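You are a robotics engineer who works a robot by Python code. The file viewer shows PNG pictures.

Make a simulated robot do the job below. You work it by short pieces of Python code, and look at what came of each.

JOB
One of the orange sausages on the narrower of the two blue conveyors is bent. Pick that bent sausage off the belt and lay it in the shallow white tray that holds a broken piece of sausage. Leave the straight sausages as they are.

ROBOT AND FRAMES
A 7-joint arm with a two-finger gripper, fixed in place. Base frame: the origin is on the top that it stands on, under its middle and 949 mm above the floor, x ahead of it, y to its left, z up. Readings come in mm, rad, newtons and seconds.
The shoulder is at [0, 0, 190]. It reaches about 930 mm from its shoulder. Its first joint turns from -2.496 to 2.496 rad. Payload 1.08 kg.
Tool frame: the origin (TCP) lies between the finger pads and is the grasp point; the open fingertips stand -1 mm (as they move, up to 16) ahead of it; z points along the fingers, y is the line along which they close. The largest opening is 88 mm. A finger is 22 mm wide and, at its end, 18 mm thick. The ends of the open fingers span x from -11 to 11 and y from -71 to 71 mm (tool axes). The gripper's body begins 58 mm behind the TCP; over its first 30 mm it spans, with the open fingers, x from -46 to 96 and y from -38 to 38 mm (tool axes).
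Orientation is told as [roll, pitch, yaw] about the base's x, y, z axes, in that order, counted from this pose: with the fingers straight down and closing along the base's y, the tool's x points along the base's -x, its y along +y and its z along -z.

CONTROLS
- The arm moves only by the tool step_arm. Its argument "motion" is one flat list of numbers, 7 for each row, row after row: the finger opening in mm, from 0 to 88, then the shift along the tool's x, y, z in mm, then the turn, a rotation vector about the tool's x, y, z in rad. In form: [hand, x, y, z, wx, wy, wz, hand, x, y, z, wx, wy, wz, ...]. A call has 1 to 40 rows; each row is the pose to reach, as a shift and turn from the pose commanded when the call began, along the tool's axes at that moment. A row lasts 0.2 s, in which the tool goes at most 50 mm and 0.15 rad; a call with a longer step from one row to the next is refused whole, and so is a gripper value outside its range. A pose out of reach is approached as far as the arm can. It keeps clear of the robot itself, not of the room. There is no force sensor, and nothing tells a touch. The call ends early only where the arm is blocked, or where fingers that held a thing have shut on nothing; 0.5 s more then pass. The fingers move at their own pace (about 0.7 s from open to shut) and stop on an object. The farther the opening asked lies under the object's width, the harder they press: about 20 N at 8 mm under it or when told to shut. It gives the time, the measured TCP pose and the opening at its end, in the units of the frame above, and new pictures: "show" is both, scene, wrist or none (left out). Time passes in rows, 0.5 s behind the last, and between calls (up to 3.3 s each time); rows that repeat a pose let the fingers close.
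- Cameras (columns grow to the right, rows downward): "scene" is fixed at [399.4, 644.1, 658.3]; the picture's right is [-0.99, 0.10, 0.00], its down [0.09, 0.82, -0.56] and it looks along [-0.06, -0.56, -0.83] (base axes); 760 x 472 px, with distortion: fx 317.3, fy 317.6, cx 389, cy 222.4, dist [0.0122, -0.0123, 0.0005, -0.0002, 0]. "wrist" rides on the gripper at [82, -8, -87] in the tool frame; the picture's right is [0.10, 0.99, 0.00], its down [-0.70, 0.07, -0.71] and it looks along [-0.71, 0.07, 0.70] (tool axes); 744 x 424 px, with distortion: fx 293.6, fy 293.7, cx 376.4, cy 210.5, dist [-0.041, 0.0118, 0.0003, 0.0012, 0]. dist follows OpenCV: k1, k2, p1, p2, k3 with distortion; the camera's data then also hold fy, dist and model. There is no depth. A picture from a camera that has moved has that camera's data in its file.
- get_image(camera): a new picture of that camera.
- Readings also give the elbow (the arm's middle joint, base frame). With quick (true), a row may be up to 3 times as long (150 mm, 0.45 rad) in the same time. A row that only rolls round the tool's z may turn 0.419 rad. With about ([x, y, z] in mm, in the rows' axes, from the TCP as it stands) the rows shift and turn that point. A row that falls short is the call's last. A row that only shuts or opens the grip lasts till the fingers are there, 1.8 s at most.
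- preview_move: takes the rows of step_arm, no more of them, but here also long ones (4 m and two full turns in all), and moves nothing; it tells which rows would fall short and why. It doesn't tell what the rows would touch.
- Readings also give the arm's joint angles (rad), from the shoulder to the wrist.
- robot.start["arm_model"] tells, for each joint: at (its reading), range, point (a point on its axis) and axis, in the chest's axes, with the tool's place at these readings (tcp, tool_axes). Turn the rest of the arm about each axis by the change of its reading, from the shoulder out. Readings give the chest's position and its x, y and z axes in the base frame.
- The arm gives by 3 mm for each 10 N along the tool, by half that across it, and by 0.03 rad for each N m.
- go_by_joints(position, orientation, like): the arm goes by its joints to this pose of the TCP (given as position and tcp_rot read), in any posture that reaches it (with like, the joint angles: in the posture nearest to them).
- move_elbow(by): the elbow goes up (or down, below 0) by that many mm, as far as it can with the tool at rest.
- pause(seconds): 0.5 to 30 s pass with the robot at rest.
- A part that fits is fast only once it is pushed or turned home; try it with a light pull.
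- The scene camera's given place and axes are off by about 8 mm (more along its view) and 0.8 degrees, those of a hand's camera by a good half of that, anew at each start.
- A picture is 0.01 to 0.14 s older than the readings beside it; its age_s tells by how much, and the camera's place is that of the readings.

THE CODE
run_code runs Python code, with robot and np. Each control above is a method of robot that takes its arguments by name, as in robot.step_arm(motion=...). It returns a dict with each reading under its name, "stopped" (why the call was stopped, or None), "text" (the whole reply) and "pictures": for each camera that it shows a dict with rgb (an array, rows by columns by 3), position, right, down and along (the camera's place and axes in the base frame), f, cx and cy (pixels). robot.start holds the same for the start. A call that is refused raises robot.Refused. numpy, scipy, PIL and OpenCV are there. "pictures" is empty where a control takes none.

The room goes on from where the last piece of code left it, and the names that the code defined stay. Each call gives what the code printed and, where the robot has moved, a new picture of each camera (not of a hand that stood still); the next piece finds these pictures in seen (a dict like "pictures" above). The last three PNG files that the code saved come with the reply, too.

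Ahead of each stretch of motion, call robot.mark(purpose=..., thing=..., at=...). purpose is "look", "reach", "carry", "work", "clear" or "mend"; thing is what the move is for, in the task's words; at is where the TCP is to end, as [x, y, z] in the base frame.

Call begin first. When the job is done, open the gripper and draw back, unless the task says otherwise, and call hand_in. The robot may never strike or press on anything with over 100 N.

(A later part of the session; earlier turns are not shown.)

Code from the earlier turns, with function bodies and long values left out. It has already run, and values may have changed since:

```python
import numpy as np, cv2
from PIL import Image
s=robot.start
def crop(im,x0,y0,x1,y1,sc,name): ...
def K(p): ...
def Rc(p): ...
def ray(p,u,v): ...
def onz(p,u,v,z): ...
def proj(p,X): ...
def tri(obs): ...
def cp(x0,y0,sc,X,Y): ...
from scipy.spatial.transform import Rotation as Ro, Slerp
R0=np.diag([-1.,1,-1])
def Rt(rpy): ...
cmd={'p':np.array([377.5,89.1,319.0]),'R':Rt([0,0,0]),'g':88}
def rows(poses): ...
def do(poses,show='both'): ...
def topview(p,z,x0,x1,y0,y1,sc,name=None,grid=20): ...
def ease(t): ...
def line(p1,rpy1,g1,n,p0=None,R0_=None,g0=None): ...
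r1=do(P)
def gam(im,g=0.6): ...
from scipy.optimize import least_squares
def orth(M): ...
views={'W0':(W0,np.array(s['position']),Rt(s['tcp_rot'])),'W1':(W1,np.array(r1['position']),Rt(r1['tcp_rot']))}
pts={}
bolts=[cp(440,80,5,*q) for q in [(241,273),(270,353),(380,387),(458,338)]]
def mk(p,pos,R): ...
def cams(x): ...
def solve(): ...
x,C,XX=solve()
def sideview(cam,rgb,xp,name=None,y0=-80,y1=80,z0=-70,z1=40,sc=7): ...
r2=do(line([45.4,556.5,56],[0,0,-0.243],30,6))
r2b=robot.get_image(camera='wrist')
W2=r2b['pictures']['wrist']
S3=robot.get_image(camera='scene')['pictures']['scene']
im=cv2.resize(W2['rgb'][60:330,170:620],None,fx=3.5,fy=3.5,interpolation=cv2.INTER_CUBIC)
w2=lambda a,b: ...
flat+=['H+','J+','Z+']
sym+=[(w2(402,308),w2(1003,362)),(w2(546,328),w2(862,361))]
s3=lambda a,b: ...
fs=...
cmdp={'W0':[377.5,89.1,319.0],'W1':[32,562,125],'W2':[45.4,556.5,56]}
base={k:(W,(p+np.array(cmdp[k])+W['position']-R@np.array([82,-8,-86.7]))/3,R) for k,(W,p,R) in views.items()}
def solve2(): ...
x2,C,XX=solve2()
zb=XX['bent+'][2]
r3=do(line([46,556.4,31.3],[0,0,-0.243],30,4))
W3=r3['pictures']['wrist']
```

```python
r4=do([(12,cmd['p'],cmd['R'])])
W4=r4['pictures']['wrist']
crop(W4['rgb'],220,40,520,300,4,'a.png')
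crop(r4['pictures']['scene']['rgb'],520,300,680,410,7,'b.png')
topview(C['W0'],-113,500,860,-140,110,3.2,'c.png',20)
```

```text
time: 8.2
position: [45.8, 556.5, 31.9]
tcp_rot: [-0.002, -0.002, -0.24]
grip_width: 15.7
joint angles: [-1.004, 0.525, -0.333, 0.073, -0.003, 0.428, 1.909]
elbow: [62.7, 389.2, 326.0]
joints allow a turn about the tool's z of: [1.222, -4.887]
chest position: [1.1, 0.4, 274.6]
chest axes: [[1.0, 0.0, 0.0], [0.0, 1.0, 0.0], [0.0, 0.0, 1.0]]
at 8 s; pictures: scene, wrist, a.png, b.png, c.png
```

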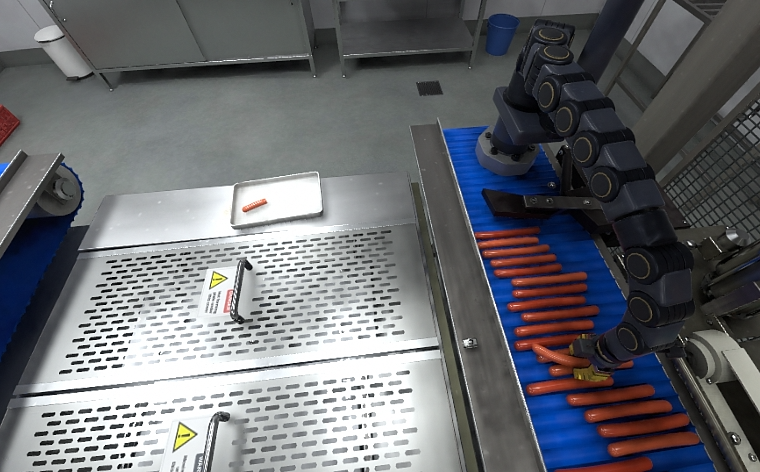

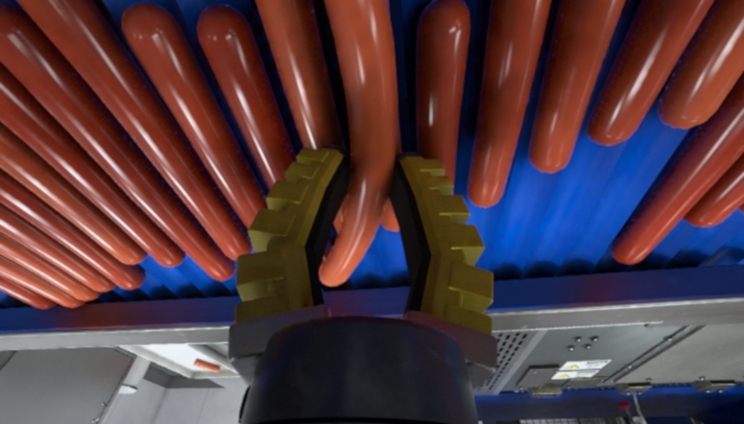

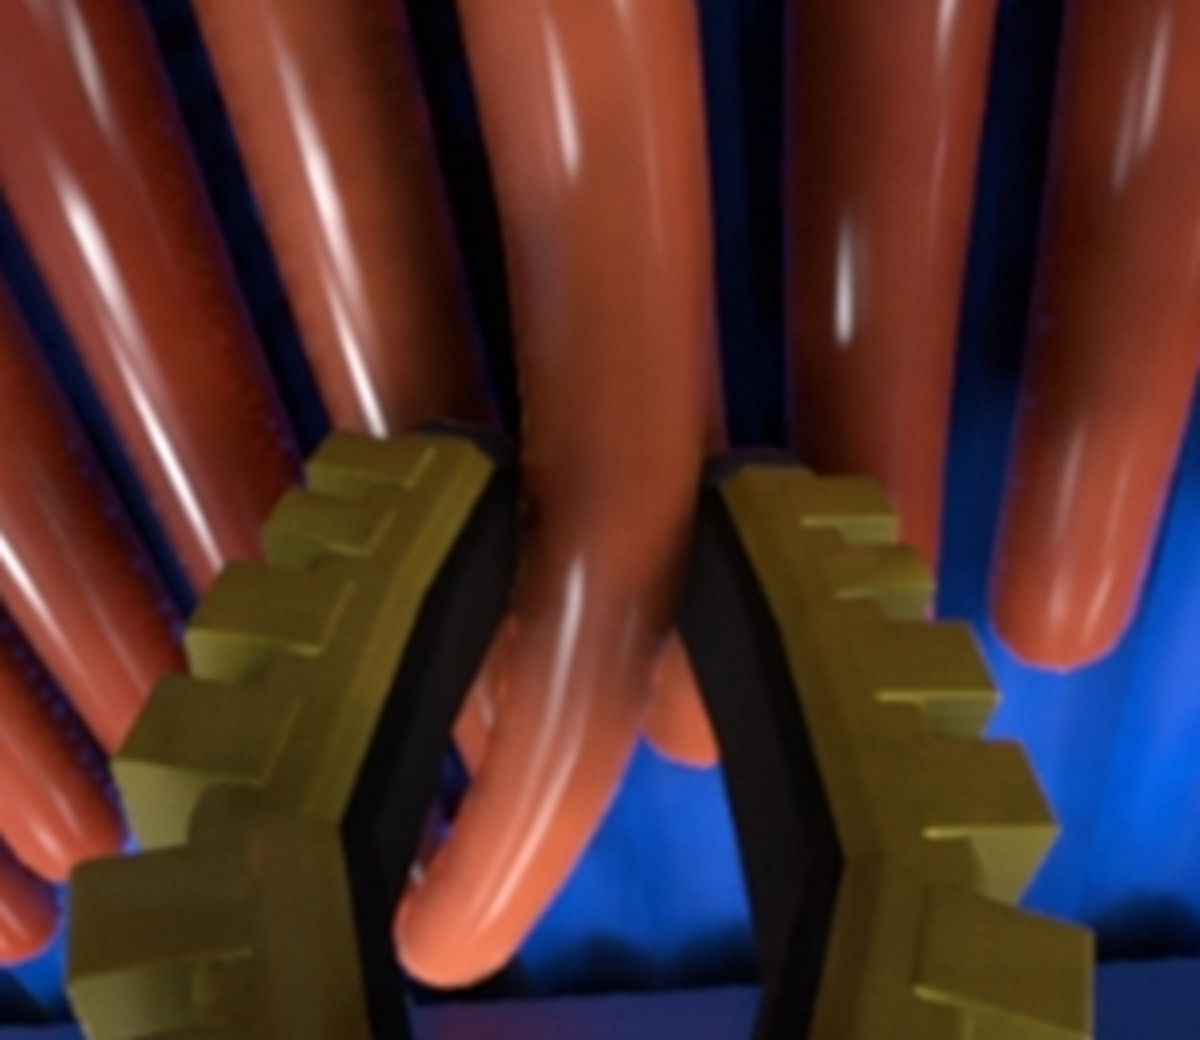

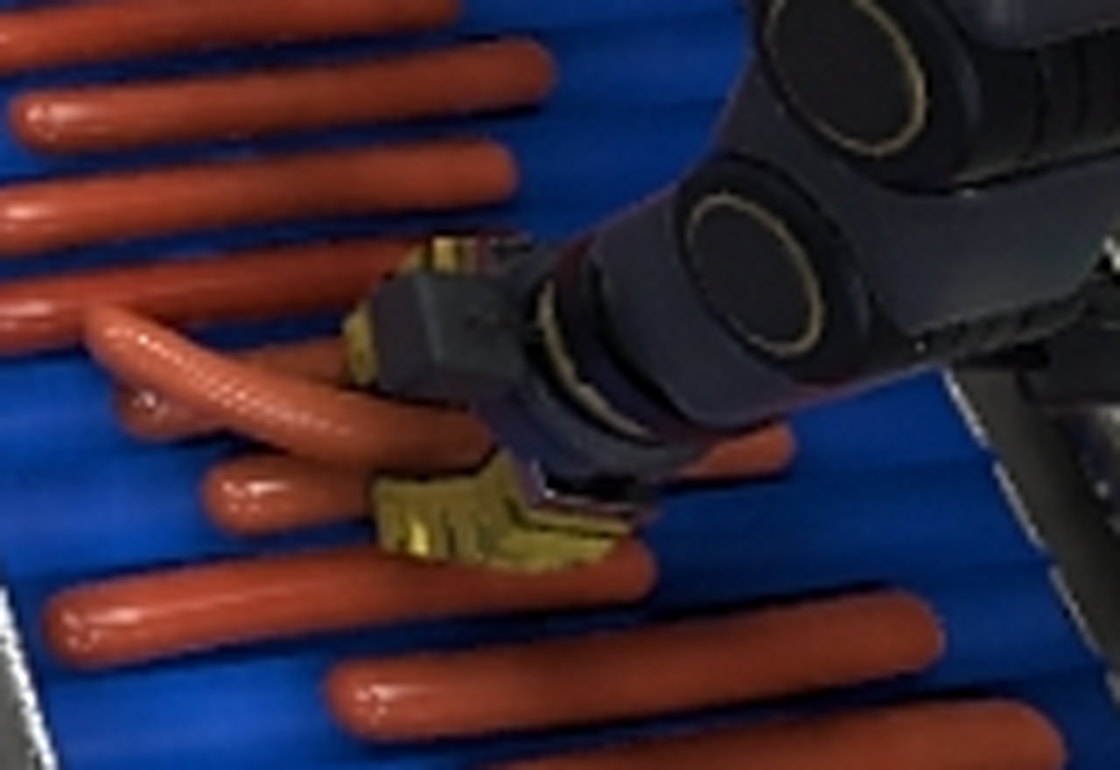

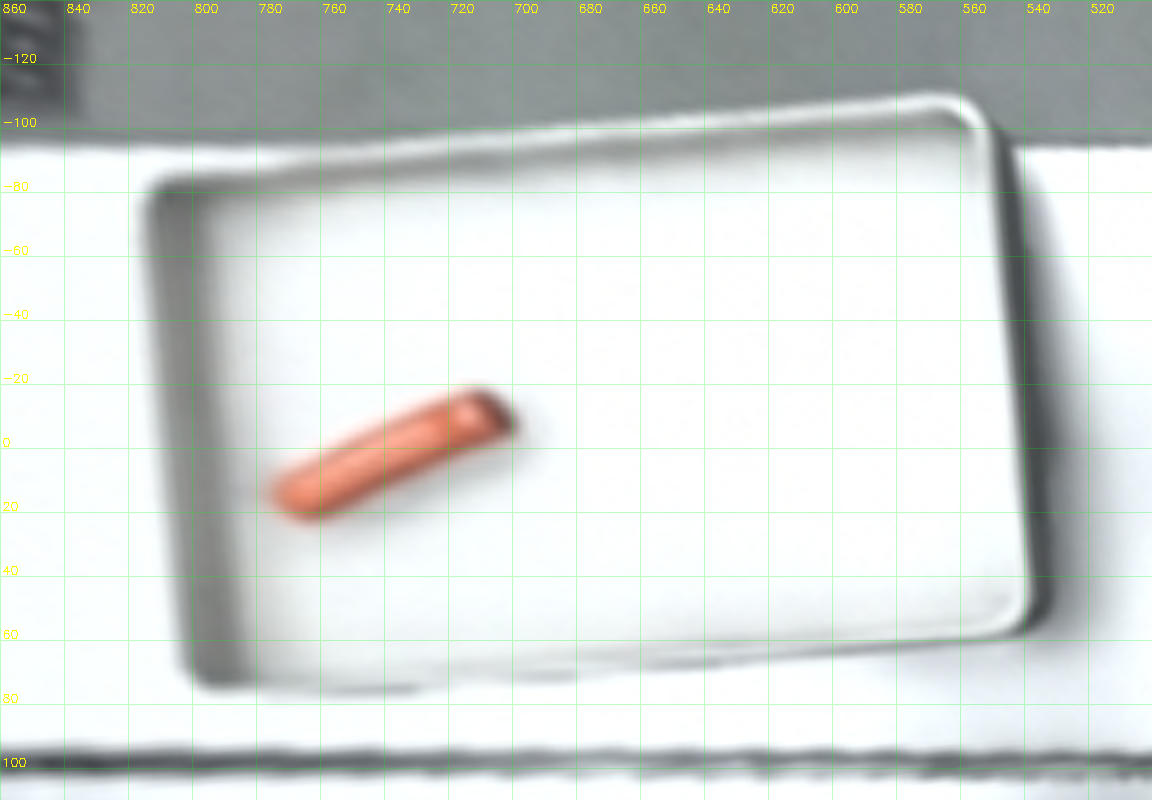

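```python
P1=line([50,552,95],[0,0,-0.243],12,6)
def bez(ctrl,rpy0,rpy1,g,n):
    ctrl=np.array(ctrl,float);t=np.linspace(0,1,400)[:,None]
    B=(1-t)**3*ctrl[0]+3*(1-t)**2*t*ctrl[1]+3*(1-t)*t*t*ctrl[2]+t**3*ctrl[3]
    L=np.r_[0,np.cumsum(np.linalg.norm(np.diff(B,axis=0),axis=1))];L/=L[-1]
    return [(g,np.array([np.interp(ease(i/n),L,B[:,j]) for j in range(3)]),Rt(np.array(rpy0)+(np.array(rpy1)-rpy0)*ease(i/n))) for i in range(1,n+1)]
P2=bez([[50,552,95],[280,470,150],[640,60,120],[655,-35,-60]],[0,0,-0.243],[0,0,-0.1],12,30)
P3=line([655,-35,-118],[0,0,-0.1],12,4,p0=P2[-1][1],R0_=P2[-1][2])
print(max(np.linalg.norm(P2[i+1][1]-P2[i][1]) for i in range(29)))
print(robot.preview_move(motion=rows(P1+P2+P3))['text'])
robot.mark(purpose='carry',thing='bent sausage',at=[50,552,95])
r5=do(P1)
crop(r5['pictures']['wrist']['rgb'],220,0,520,300,3.5,'a.png')
crop(r5['pictures']['scene']['rgb'],510,300,690,420,7,'b.png')
```

```text
45.32536948699956
would fall short: row 29, 30, 31, 32, 33, 34, 35, 36, 37, 38, 39, 40 (row 29: joint 2 at its end (1 is at the shoulder); short by 26.0 mm and 0.0 rad; no clear posture reaches the last pose from here)
time: 9.8
position: [51.0, 550.9, 94.1]
tcp_rot: [-0.002, -0.002, -0.238]
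grip_width: 15.3
joint angles: [-0.953, 0.463, -0.365, 0.091, 0.124, 0.45, 1.885]
elbow: [62.3, 379.8, 381.1]
joints allow a turn about the tool's z of: [1.222, -4.887]
chest position: [1.1, 0.4, 274.6]
chest axes: [[1.0, 0.0, 0.0], [0.0, 1.0, 0.0], [0.0, 0.0, 1.0]]
at 10 s; pictures: scene, wrist, a.png, b.png
```

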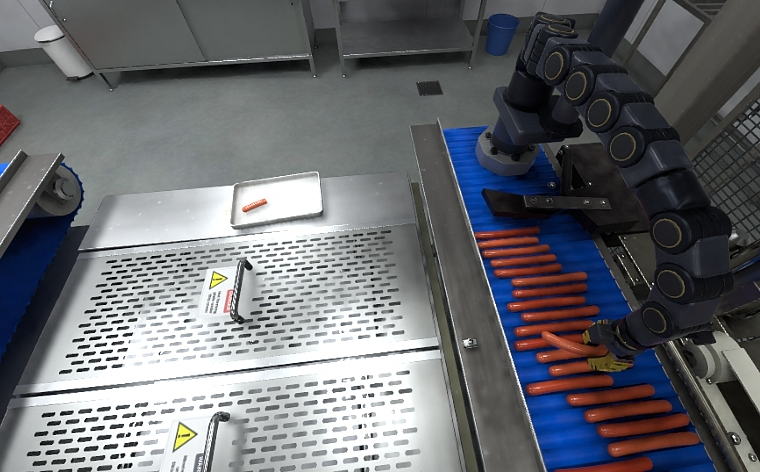

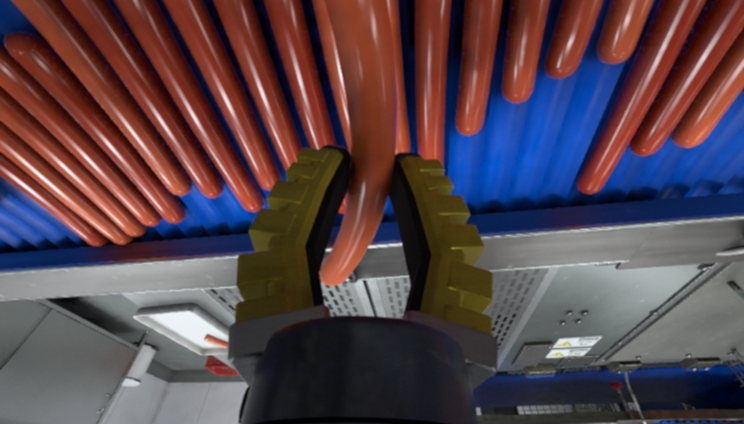

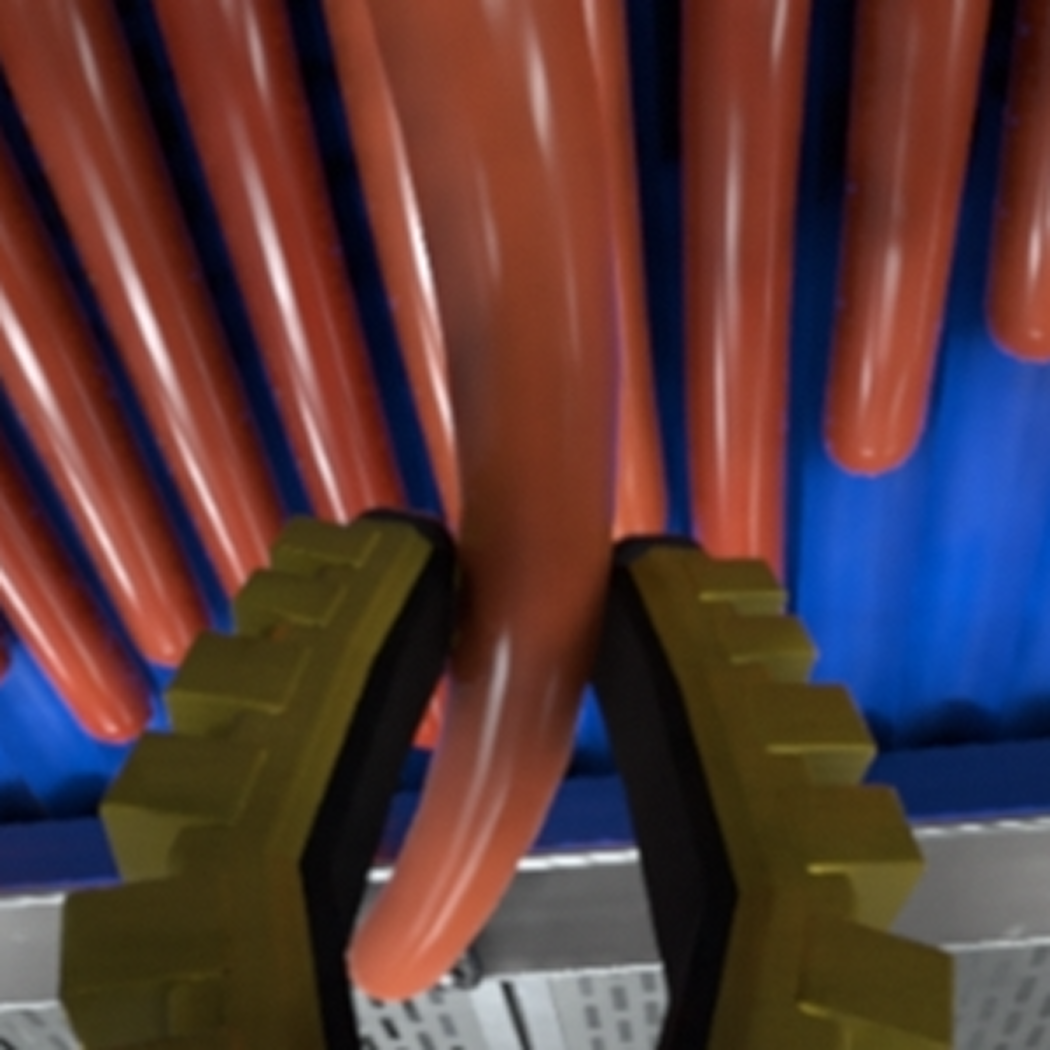

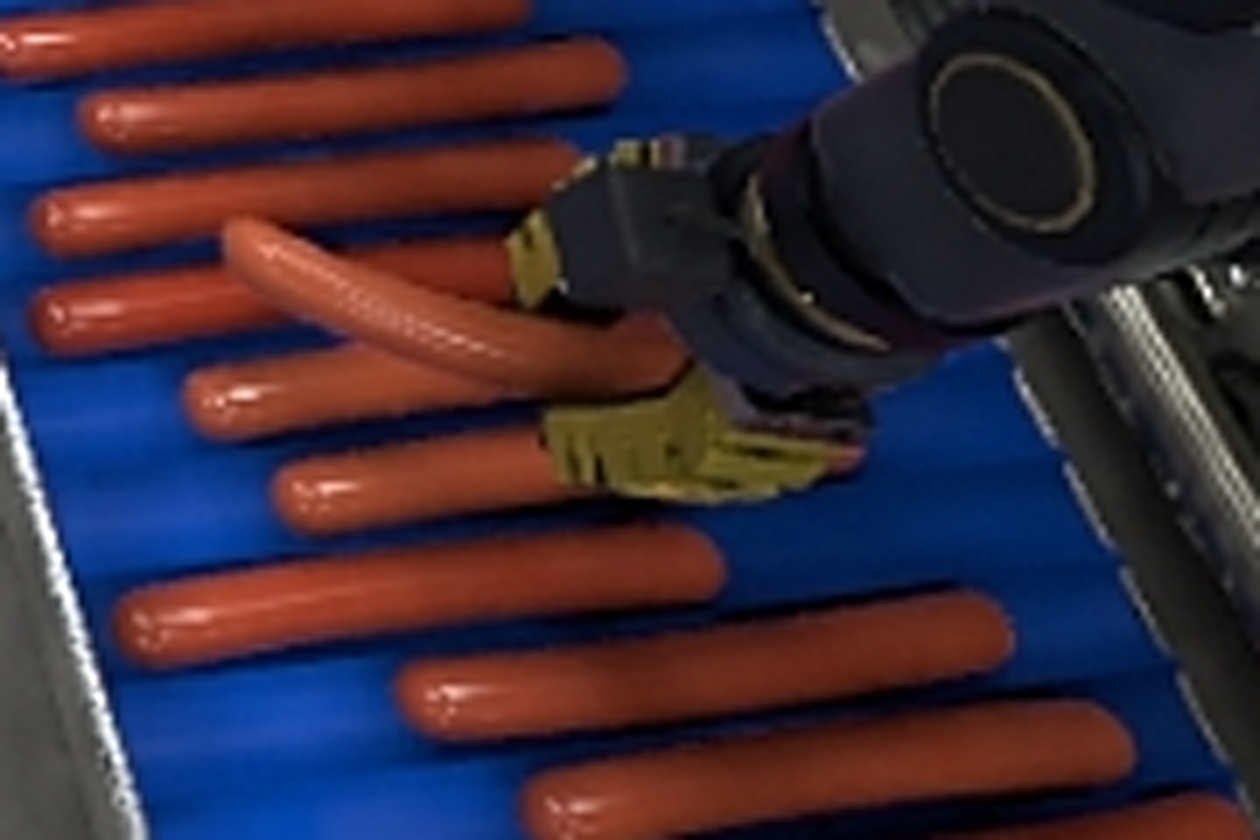

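```python
am=s['arm_model'];rng=np.array(am['range'])
def Rx(a):c,s_=np.cos(a),np.sin(a);return np.array([[1,0,0],[0,c,-s_],[0,s_,c]])
def Ry(a):c,s_=np.cos(a),np.sin(a);return np.array([[c,0,s_],[0,1,0],[-s_,0,c]])
def Rz(a):c,s_=np.cos(a),np.sin(a);return np.array([[c,-s_,0],[s_,c,0],[0,0,1]])
def fk(q,full=False):
    p=np.array([0,0,275.]);R=Rz(-q[0]);ps=[p]
    for M,L in [(Ry(q[1]),56)]*3+[(Rx(q[2]),56)]*2+[(Ry(q[3]),56)]*4+[(Rz(q[4]),54)]+[(Ry(q[5]),56)]*2+[(Ry(q[5]),60),(Rz(q[6]),115)]:
        R=R@M;p=p+R[:,2]*L;ps.append(p)
    return (p,R,np.array(ps)) if full else (p,R)
print(fk(am['at']))
for r in (r1,r3,r5):
    p,R=fk(r['joint angles']);print(p,r['position'],Ro.from_matrix(R@R0).as_euler('xyz'))
def ik(p,R,q0,m=0.0):
    f=lambda q:np.r_[(fk(q)[0]-p),300*Ro.from_matrix(fk(q)[1].T@R).as_rotvec()]
    lo,hi=rng[:,0]+m,rng[:,1]-m
    o=least_squares(f,np.clip(q0,lo+1e-4,hi-1e-4),bounds=(lo,hi));return o.x,np.linalg.norm(o.fun)
for tilt in (0,.1,.2,.3,.4,.5,.6):
    out=[]
    for X in (580,600,620,640,660,680):
        q,e=ik(np.array([X,-20,-114]),Rt([0,-tilt,0]),np.array([0,.6,-.05,.1,0,.2,0]));out.append((X,round(e,1),round(q[1],3)))
    print(tilt,out)
```

```text
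(array([377.391,  88.91 , 318.585]), array([[-1., -0.,  0.],
       [-0.,  1., -0.],
       [-0., -0., -1.]]))
[ 31.792 561.924 122.281] [31.0, 562.4, 124.0] [-0.007 -0.002 -0.247]
[ 45.776 556.947  32.063] [45.7, 556.5, 31.7] [ 0.    -0.001 -0.248]
[ 49.504 550.447  92.998] [51.0, 550.9, 94.1] [-0.005 -0.002 -0.238]
0 [(580, np.float64(20.7), np.float64(0.646)), (600, np.float64(35.6), np.float64(0.646)), (620, np.float64(50.8), np.float64(0.646)), (640, np.float64(66.1), np.float64(0.646)), (660, np.float64(81.6), np.float64(0.646)), (680, np.float64(97.2), np.float64(0.646))]
0.1 [(580, np.float64(6.0), np.float64(0.646)), (600, np.float64(21.0), np.float64(0.646)), (620, np.float64(36.2), np.float64(0.646)), (640, np.float64(51.6), np.float64(0.646)), (660, np.float64(67.1), np.float64(0.646)), (680, np.float64(82.8), np.float64(0.646))]
0.2 [(580, np.float64(0.0), np.float64(0.621)), (600, np.float64(7.3), np.float64(0.646)), (620, np.float64(22.5), np.float64(0.646)), (640, np.float64(38.0), np.float64(0.646)), (660, np.float64(53.6), np.float64(0.646)), (680, np.float64(69.3), np.float64(0.646))]
0.3 [(580, np.float64(0.0), np.float64(0.594)), (600, np.float64(0.0), np.float64(0.629)), (620, np.float64(10.1), np.float64(0.646)), (640, np.float64(25.5), np.float64(0.646)), (660, np.float64(41.1), np.float64(0.646)), (680, np.float64(56.9), np.float64(0.646))]
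0.4 [(580, np.float64(0.0), np.float64(0.578)), (600, np.float64(0.0), np.float64(0.605)), (620, np.float64(0.0), np.float64(0.646)), (640, np.float64(14.5), np.float64(0.646)), (660, np.float64(30.1), np.float64(0.646)), (680, np.float64(45.9), np.float64(0.646))]
0.5 [(580, np.float64(0.0), np.float64(0.636)), (600, np.float64(0.0), np.float64(0.592)), (620, np.float64(0.0), np.float64(0.62)), (640, np.float64(5.4), np.float64(0.646)), (660, np.float64(20.9), np.float64(0.646)), (680, np.float64(36.6), np.float64(0.646))]
0.6 [(580, np.float64(0.0), np.float64(0.567)), (600, np.float64(0.0), np.float64(0.586)), (620, np.float64(0.0), np.float64(0.609)), (640, np.float64(0.0), np.float64(0.642)), (660, np.float64(13.8), np.float64(0.646)), (680, np.float64(29.3), np.float64(0.646))]
at 10 s; pictures: none, as the robot has not moved
```

```python
from scipy.optimize import minimize
tt=np.linspace(-1,1,11);saus=np.c_[73*tt,-15.5*tt**2,np.full(11,7.5)]
fing=np.array([[sx*11,sy*y,z] for sx in(-1,1) for sy in(-1,1) for y,z in [(18,15),(24,16),(33,12),(36,-10),(38,-25)]])
ta=np.radians(5.2);eu=np.array([np.cos(ta),np.sin(ta)]);ev=np.array([-np.sin(ta),np.cos(ta)])
tc=np.mean([XX[k][:2] for k in('FL','FR','NR','NL')],0);zf=-131
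piece=np.linspace(XX['tip'][:2],XX['cut'][:2],8)
def parts(q):
    p,R=fk(q);S=p+saus@R.T;F=p+fing@R.T;return p,R,S,F
def cons(q,cl):
    p,R,S,F=parts(q);u=(S[:,:2]-tc)@eu;v=(S[:,:2]-tc)@ev;uf=(F[:,:2]-tc)@eu;vf=(F[:,:2]-tc)@ev
    return np.r_[u+133-9-cl,82.5-9-cl-v,v+82.5-9-cl,S[:,2]-9-zf,F[:,2]-zf-1,uf+133-8,82.5-8-np.abs(vf),np.linalg.norm(S[:,None,:2]-piece,axis=2).min()-30]
sols={}
for cl in (10,14,18):
  for yaw in (0.9,-0.8,-2.2,2.3):
    q0,e=ik(np.array([605,-20,-105]),Ry(-.35)@Rt([0,0,yaw]),np.array([0,.6,-.05,.1,0,.2,-yaw]))
    m=np.array([.02,.012,.02,.02,.02,.02,.02])
    o=minimize(lambda q:(parts(q)[2][:,2].mean()+0.3*(parts(q)[2][:,2].max()))/100,q0,method='SLSQP',bounds=list(zip(rng[:,0]+m,rng[:,1]-m)),constraints={'type':'ineq','fun':lambda q:cons(q,cl)/100},options={'maxiter':300})
    p,R,S,F=parts(o.x);sols[cl,yaw]=(p,R)
    print(cl,yaw,o.success,p,Ro.from_matrix(R@R0).as_euler('xyz'),'gap',(S[[0,5,10],2]-9-zf),o.x)
```

```text
10 0.9 True [ 594.713  -13.865 -108.444] [-0.256 -0.     1.146] gap [10.226  6.301 10.226] [-0.013  0.634 -0.004  0.058 -0.16   0.261 -1.024]
10 -0.8 True [ 608.637  -14.665 -105.82 ] [ 0.375 -0.049 -0.966] gap [7.084 9.209 0.   ] [0.091 0.634 0.008 0.067 0.338 0.227 0.62 ]
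10 -2.2 True [ 610.34   -26.678 -106.543] [ 0.362  0.    -1.996] gap [2.958 8.442 2.958] [-0.005  0.634 -0.006  0.067 -0.255  0.22   2.189]
10 2.3 True [ 594.345  -25.953 -108.345] [-0.198  0.129  2.315] gap [ 0.     6.363 18.775] [ 0.062  0.634  0.002  0.057  0.081  0.262 -2.445]
14 0.9 True [ 595.135  -12.329 -108.052] [-0.277 -0.     1.044] gap [10.967  6.733 10.967] [-0.028  0.634 -0.006  0.059 -0.215  0.26  -0.869]
14 -0.8 True [ 616.481  -13.658 -102.956] [ 0.5   -0.069 -0.866] gap [10.137 12.477  0.   ] [0.125 0.634 0.012 0.08  0.602 0.206 0.258]
14 -2.2 True [ 618.896  -27.038 -105.084] [ 0.419  0.052 -2.096] gap [ 0.    10.073  7.56 ] [-0.011  0.634 -0.006  0.073 -0.322  0.196  2.365]
14 2.3 True [ 595.586  -31.212 -108.209] [-0.204  0.132  2.268] gap [ 0.     6.509 19.23 ] [ 0.068  0.634  0.002  0.057  0.07   0.258 -2.397]
18 0.9 True [ 604.131  -10.681 -107.129] [-0.269 -0.109  0.962] gap [19.729  7.683  3.825] [-0.005  0.634 -0.003  0.06  -0.107  0.24  -0.867]
18 -0.8 True [622.984 -12.503 -98.294] [ 0.577 -0.125 -0.782] gap [18.166 17.467  0.   ] [ 0.142  0.634  0.014  0.087  0.784  0.197 -0.02 ]
18 -2.2 True [ 626.092  -26.569 -102.716] [ 0.509  0.071 -2.184] gap [ 0.    12.752 10.429] [-0.037  0.634 -0.009  0.082 -0.542  0.175  2.675]
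18 2.3 True [ 604.985  -31.706 -106.851] [-0.26   0.164  2.352] gap [ 0.     7.999 23.875] [ 0.084  0.634  0.004  0.062  0.151  0.236 -2.565]
at 10 s; pictures: none, as the robot has not moved
```

```python
for tgt,rpy in [([596,-12.5],[-0.28,0,1.04]),([596,-12.5],[-0.32,0,1.04]),([594,-12.5],[-0.25,0,1.08]),([598,-12.5],[-0.32,-0.03,1.02])]:
    P2=bez([[50,552,95],[230,440,135],[560,110,110],[*tgt,-65]],[0,0,-0.243],rpy,12,28)
    P3=line([*tgt,-108],rpy,12,4,p0=P2[-1][1],R0_=P2[-1][2])+[(12,np.array([*tgt,z]),Rt(rpy)) for z in (-111,-114,-117,-120)]
    print(tgt,rpy,max(np.linalg.norm(P2[i+1][1]-P2[i][1]) for i in range(27)),robot.preview_move(motion=rows(P2+P3))['text'])
tgt,rpy=[596,-12.5],[-0.28,0,1.04]
for nm,cn in (('a.png','W0'),('b.png','S')):
    im=topview(C[cn],-113,500,860,-140,110,3.2,None,20)
    for q in np.array([*tgt,-108])+saus@Rt(rpy).T: cv2.circle(im,(int((860-q[0])*3.2),int((q[1]+140)*3.2)),29,(255,0,0),1)
    for q in np.array([*tgt,-108])+fing@Rt(rpy).T: cv2.circle(im,(int((860-q[0])*3.2),int((q[1]+140)*3.2)),3,(0,0,255),-1)
    Image.fromarray(im).save(nm)
```

```text
[596, -12.5] [-0.28, 0, 1.04] 44.8157634340329 every row is in reach
[596, -12.5] [-0.32, 0, 1.04] 44.8157634340329 every row is in reach
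[594, -12.5] [-0.25, 0, 1.08] 44.76225542631434 every row is in reach
[598, -12.5] [-0.32, -0.03, 1.02] 44.86968623175157 every row is in reach
at 10 s; pictures: scene, wrist, a.png, b.png
```

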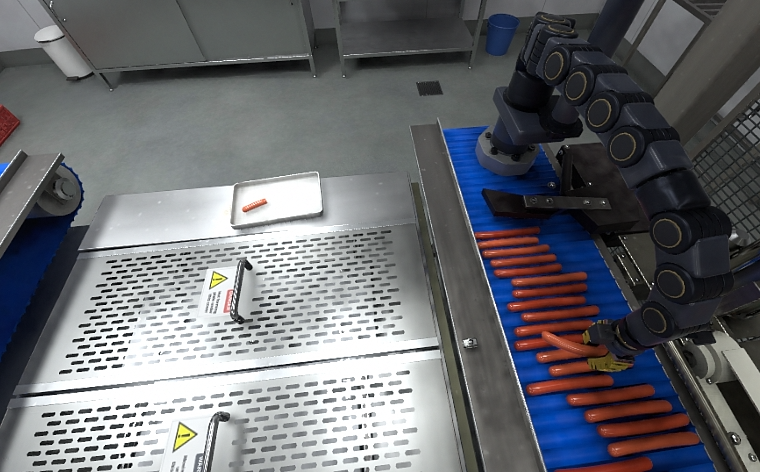

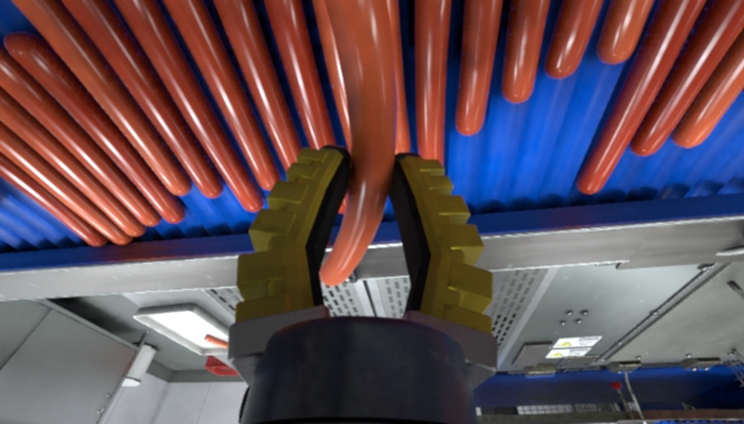

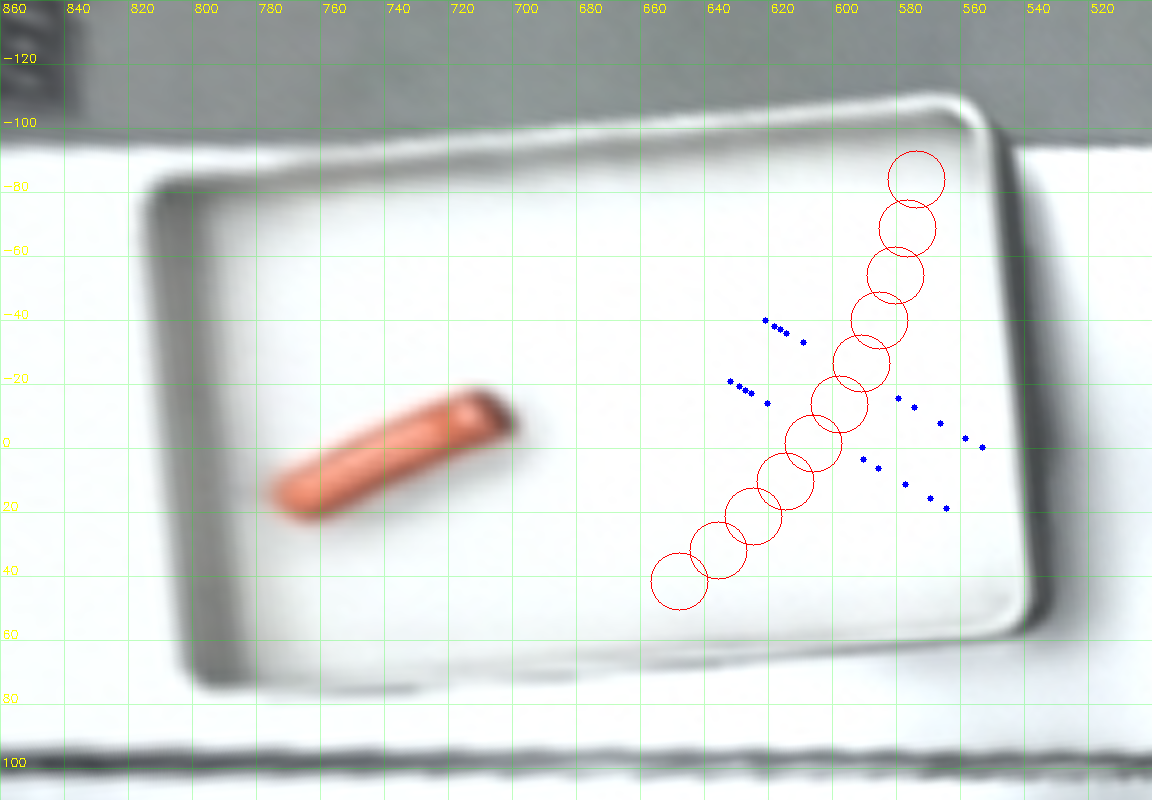

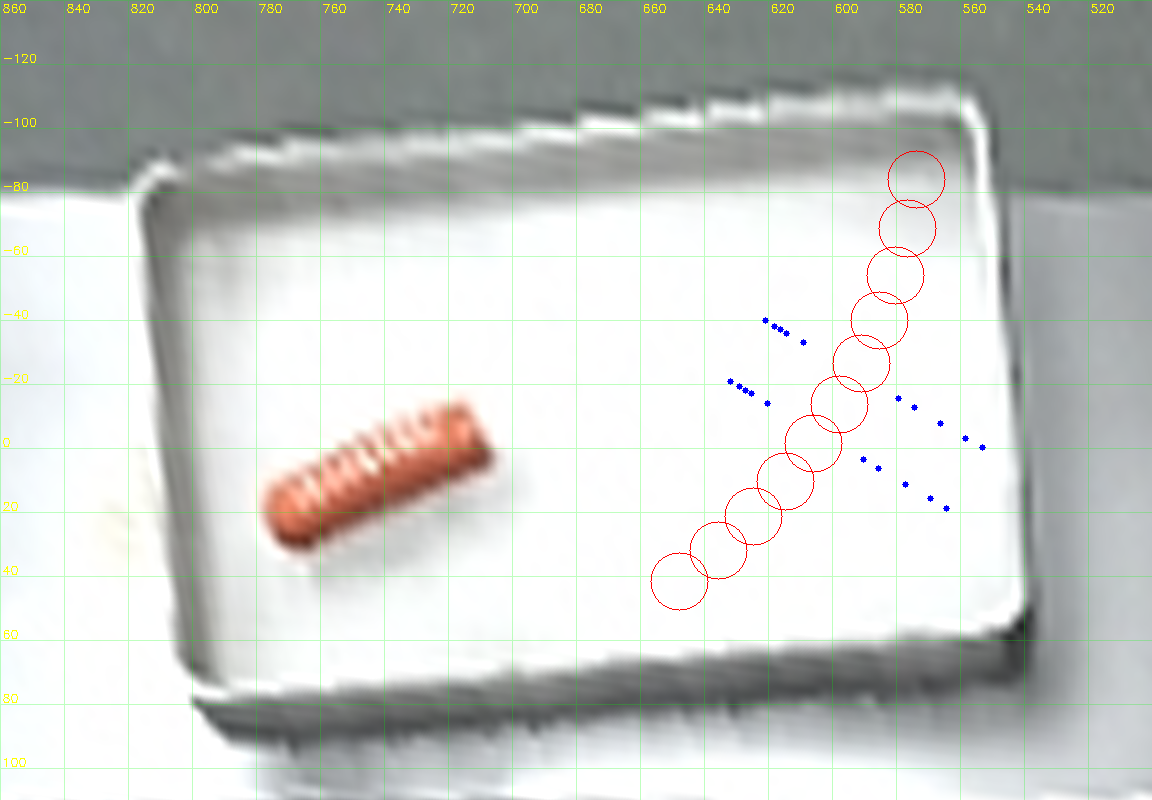

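```python
tgt,rpy=[597,-12.5],[-0.28,0,1.03]
robot.mark(purpose='carry',thing='bent sausage',at=[*tgt,-65])
P2=bez([[50,552,95],[230,440,135],[560,110,110],[*tgt,-65]],[0,0,-0.243],rpy,12,28)
r6=do(P2)
W6=robot.get_image(camera='wrist')['pictures']['wrist'];S6=robot.get_image(camera='scene')['pictures']['scene']
views['W6']=(W6,np.array(r6['position']),Rt(r6['tcp_rot']));C=cams(x2)
print(W6['position'])
for k in ('FL','FR','NR','NL','tip','cut','warn'): print(k,(proj(C['W6'],XX[k])[0]+.5)*2-.5)
crop(W6['rgb'],0,0,744,424,2,'a.png')
crop(S6['rgb'],220,130,360,240,8,'b.png')
```

```text
time: 15.7
position: [596.5, -12.2, -64.6]
tcp_rot: [-0.277, -0.002, 1.026]
grip_width: 15.3
joint angles: [0.201, 0.586, -0.161, 0.096, -0.312, 0.269, -0.724]
elbow: [398.8, -2.0, 253.1]
joints allow a turn about the tool's z of: [4.014, -2.269]
chest position: [1.1, 0.4, 274.6]
chest axes: [[1.0, 0.0, 0.0], [0.0, 1.0, 0.0], [0.0, 0.0, 1.0]]
[540.3 -75.6  21.7]
FL [205.246 258.203]
FR [ 808.488 -367.674]
NR [1069.061  433.517]
NL [494.82  525.988]
tip [456.661 421.97 ]
cut [509.683 335.883]
warn [642.619 648.499]
at 16 s; pictures: scene, wrist, a.png, b.png
```

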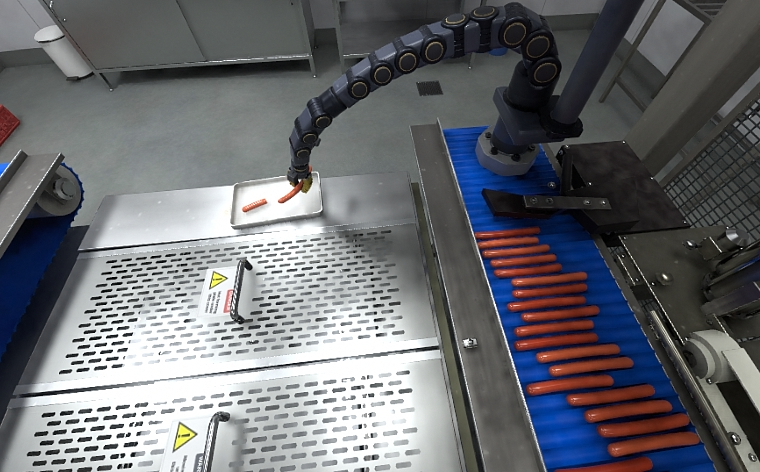

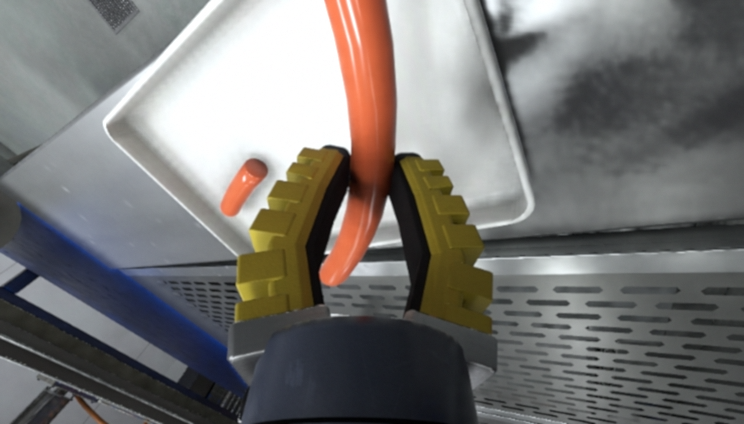

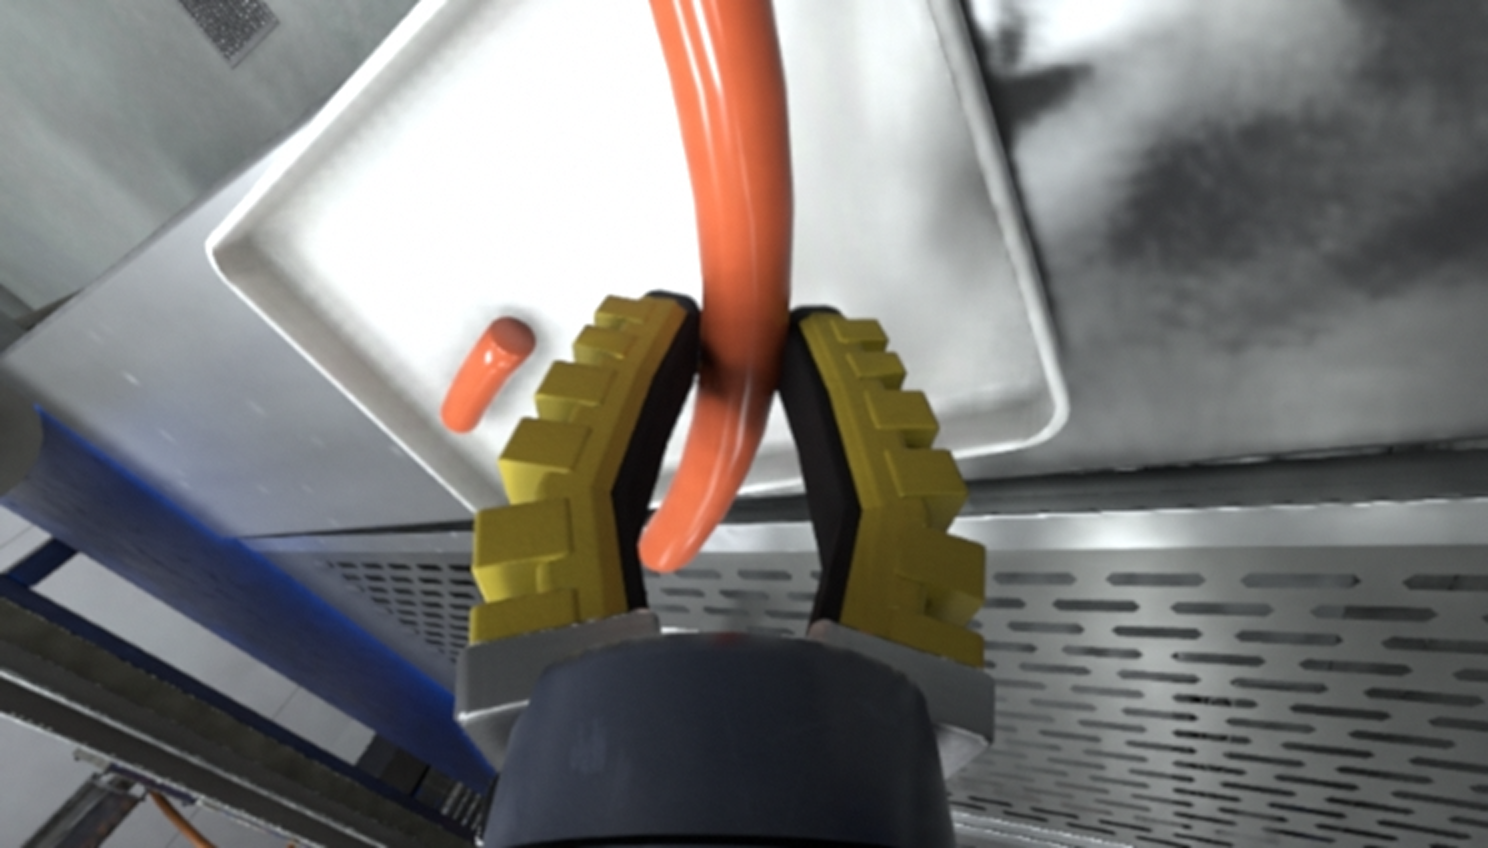

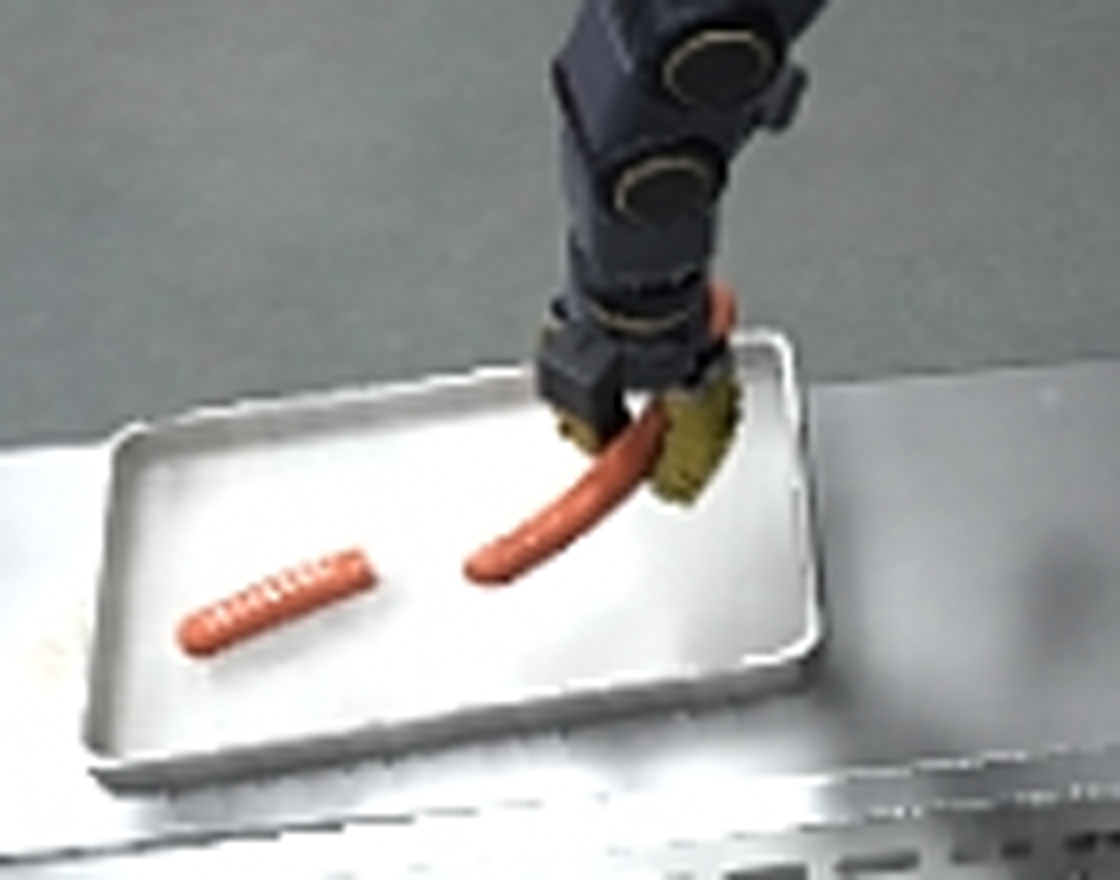

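```python
for k,q in {'FL':(211,250),'NR':(1056,427),'tip':(459,414),'cut':(512,338)}.items(): pts[k].append(('W6',cp(0,0,2,*q)))
W,p,R=views['W6'];base['W6']=(W,(p+cmd['p']+W['position']-R@np.array([82,-8,-86.7]))/3,R)
x2,C,XX=solve2()
zr=np.mean([XX[k][2] for k in('FL','FR','NR','NL')])
e1=tri([(C['W6'],*cp(0,0,2,665,546)),(C['S'],*cp(220,130,8,486,567))]);print('held end',e1,views['W6'][2].T@(e1[0]-views['W6'][1]))
print((proj(C['S'],views['W6'][1]+saus[[0,-1]]@views['W6'][2].T)-[220,130]+.5)*8)
for z in (-128,-131,-134,-137):
    print(z,'edge',onz(C['W6'],*cp(0,0,2,200,203),z),onz(C['W0'],*cp(240,80,6,278,800),z),onz(C['W0'],*cp(240,80,6,156,30),z),onz(C['S'],*cp(220,130,8,50,449),z),onz(C['S'],*cp(220,130,8,900,378),z))
for nm,cn in (('a.png','W6'),('b.png','W0')):
    im=topview(C[cn],zr,500,860,-140,110,3.2,None,20)
    for q in np.array([*tgt,-108])+saus@Rt(rpy).T: cv2.circle(im,(int((860-q[0])*3.2),int((q[1]+140)*3.2)),29,(255,0,0),1)
    for q in np.array([*tgt,-108])+fing@Rt(rpy).T: cv2.circle(im,(int((860-q[0])*3.2),int((q[1]+140)*3.2)),3,(0,0,255),-1)
    Image.fromarray(im).save(nm)
sideview(C['T'],W6['rgb'],10,'c.png',z0=-30,z1=30,y0=-50,y1=50,sc=10)
```

```text
cost 26.427883475023325 115 cams [ -1.776  -8.406 -11.564  -0.002  -0.005  -0.003  -2.486   4.237  -2.219
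   0.005  -0.001  -0.001] [1.858 2.372 1.702 0.003 0.002 0.002 0.527 0.178 1.118 0.001 0.003 0.002] [-60.05   50.94   -3.706   6.374] [1.27  2.518 0.024 1.404]
FL [ 817.361  -85.513 -116.745] [2.317 1.121 1.793]
FR [ 557.182 -107.582 -116.121] [1.754 1.928 2.023]
NR [ 542.063   54.759 -115.695] [0.832 1.225 1.711]
NL [ 802.206   74.442 -115.982] [2.145 1.886 2.001]
tip [ 777.389   14.609 -125.218] [1.982 1.165 1.952]
cut [ 715.027  -12.765 -124.277] [1.869 1.029 2.044]
warn [ 819.832  233.869 -136.153] [2.81  2.144 4.213]
A- [-16.969 488.182   6.164] [0.781 0.807 1.528]
B- [-12.951 513.788   6.18 ] [0.763 0.73  1.529]
B+ [137.377 512.913   6.523] [0.942 0.849 1.502]
D+ [ 87.883 563.577   6.291] [0.772 0.631 1.466]
E- [ -3.403 588.958   6.636] [0.749 0.705 1.537]
F+ [ 74.702 611.606   6.375] [0.742 0.66  1.468]
G+ [ 54.949 638.811   6.461] [0.705 0.722 1.475]
bent+ [113.612 524.551  24.978] [0.846 0.676 1.51 ]
bolt [228.626 498.984  14.475] [1.049 0.951 1.938]
H+ [ 42.859 660.79    6.256] [0.803 0.952 1.564]
J+ [140.644 710.996   6.401] [1.42  1.322 1.56 ]
Z+ [106.476 410.576   6.452] [0.817 0.959 1.451]
[[ 11.123  40.339   8.646]
 [ 10.224  24.071   9.23 ]
 [ 11.164  72.62  -15.827]
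 [ 11.014  34.784  10.205]
 [ 10.175  18.309   9.576]]
[-0.6  0.7 -0.5  0.1  1.  -0.5  0.3 -0.8  0.3  0.4 -0.  -0.5 -0.3  0.6
 -0.2  0.6  0.5 -0.4 -0.3  0. ]
{'W0': array([377.741,  88.531, 319.085]), 'W1': array([ 31.892, 562.448, 123.535]), 'W2': array([ 44.858, 556.671,  56.907]), 'W6': array([596.506, -12.868, -64.332])}
held end (array([649.694,  40.612, -67.382]), [0.5, 0.5]) [-73.288 -16.248   7.955]
[[490.04  568.046]
 [715.375 298.779]]
-128 edge [ 819.048 -101.099 -128.   ] [ 871.376  -98.579 -128.   ] [ 533.156  -98.737 -128.   ] [ 850.734  -91.106 -128.   ] [ 511.143  -91.247 -128.   ]
-131 edge [ 824.653 -101.714 -131.   ] [ 874.583  -99.601 -131.   ] [ 534.469  -99.759 -131.   ] [ 852.489  -93.92  -131.   ] [ 511.582  -94.062 -131.   ]
-134 edge [ 830.259 -102.329 -134.   ] [ 877.79  -100.622 -134.   ] [ 535.782 -100.782 -134.   ] [ 854.243  -96.735 -134.   ] [ 512.022  -96.877 -134.   ]
-137 edge [ 835.864 -102.944 -137.   ] [ 880.998 -101.644 -137.   ] [ 537.095 -101.804 -137.   ] [ 855.998  -99.549 -137.   ] [ 512.462  -99.692 -137.   ]
at 16 s; pictures: a.png, b.png, c.png
```

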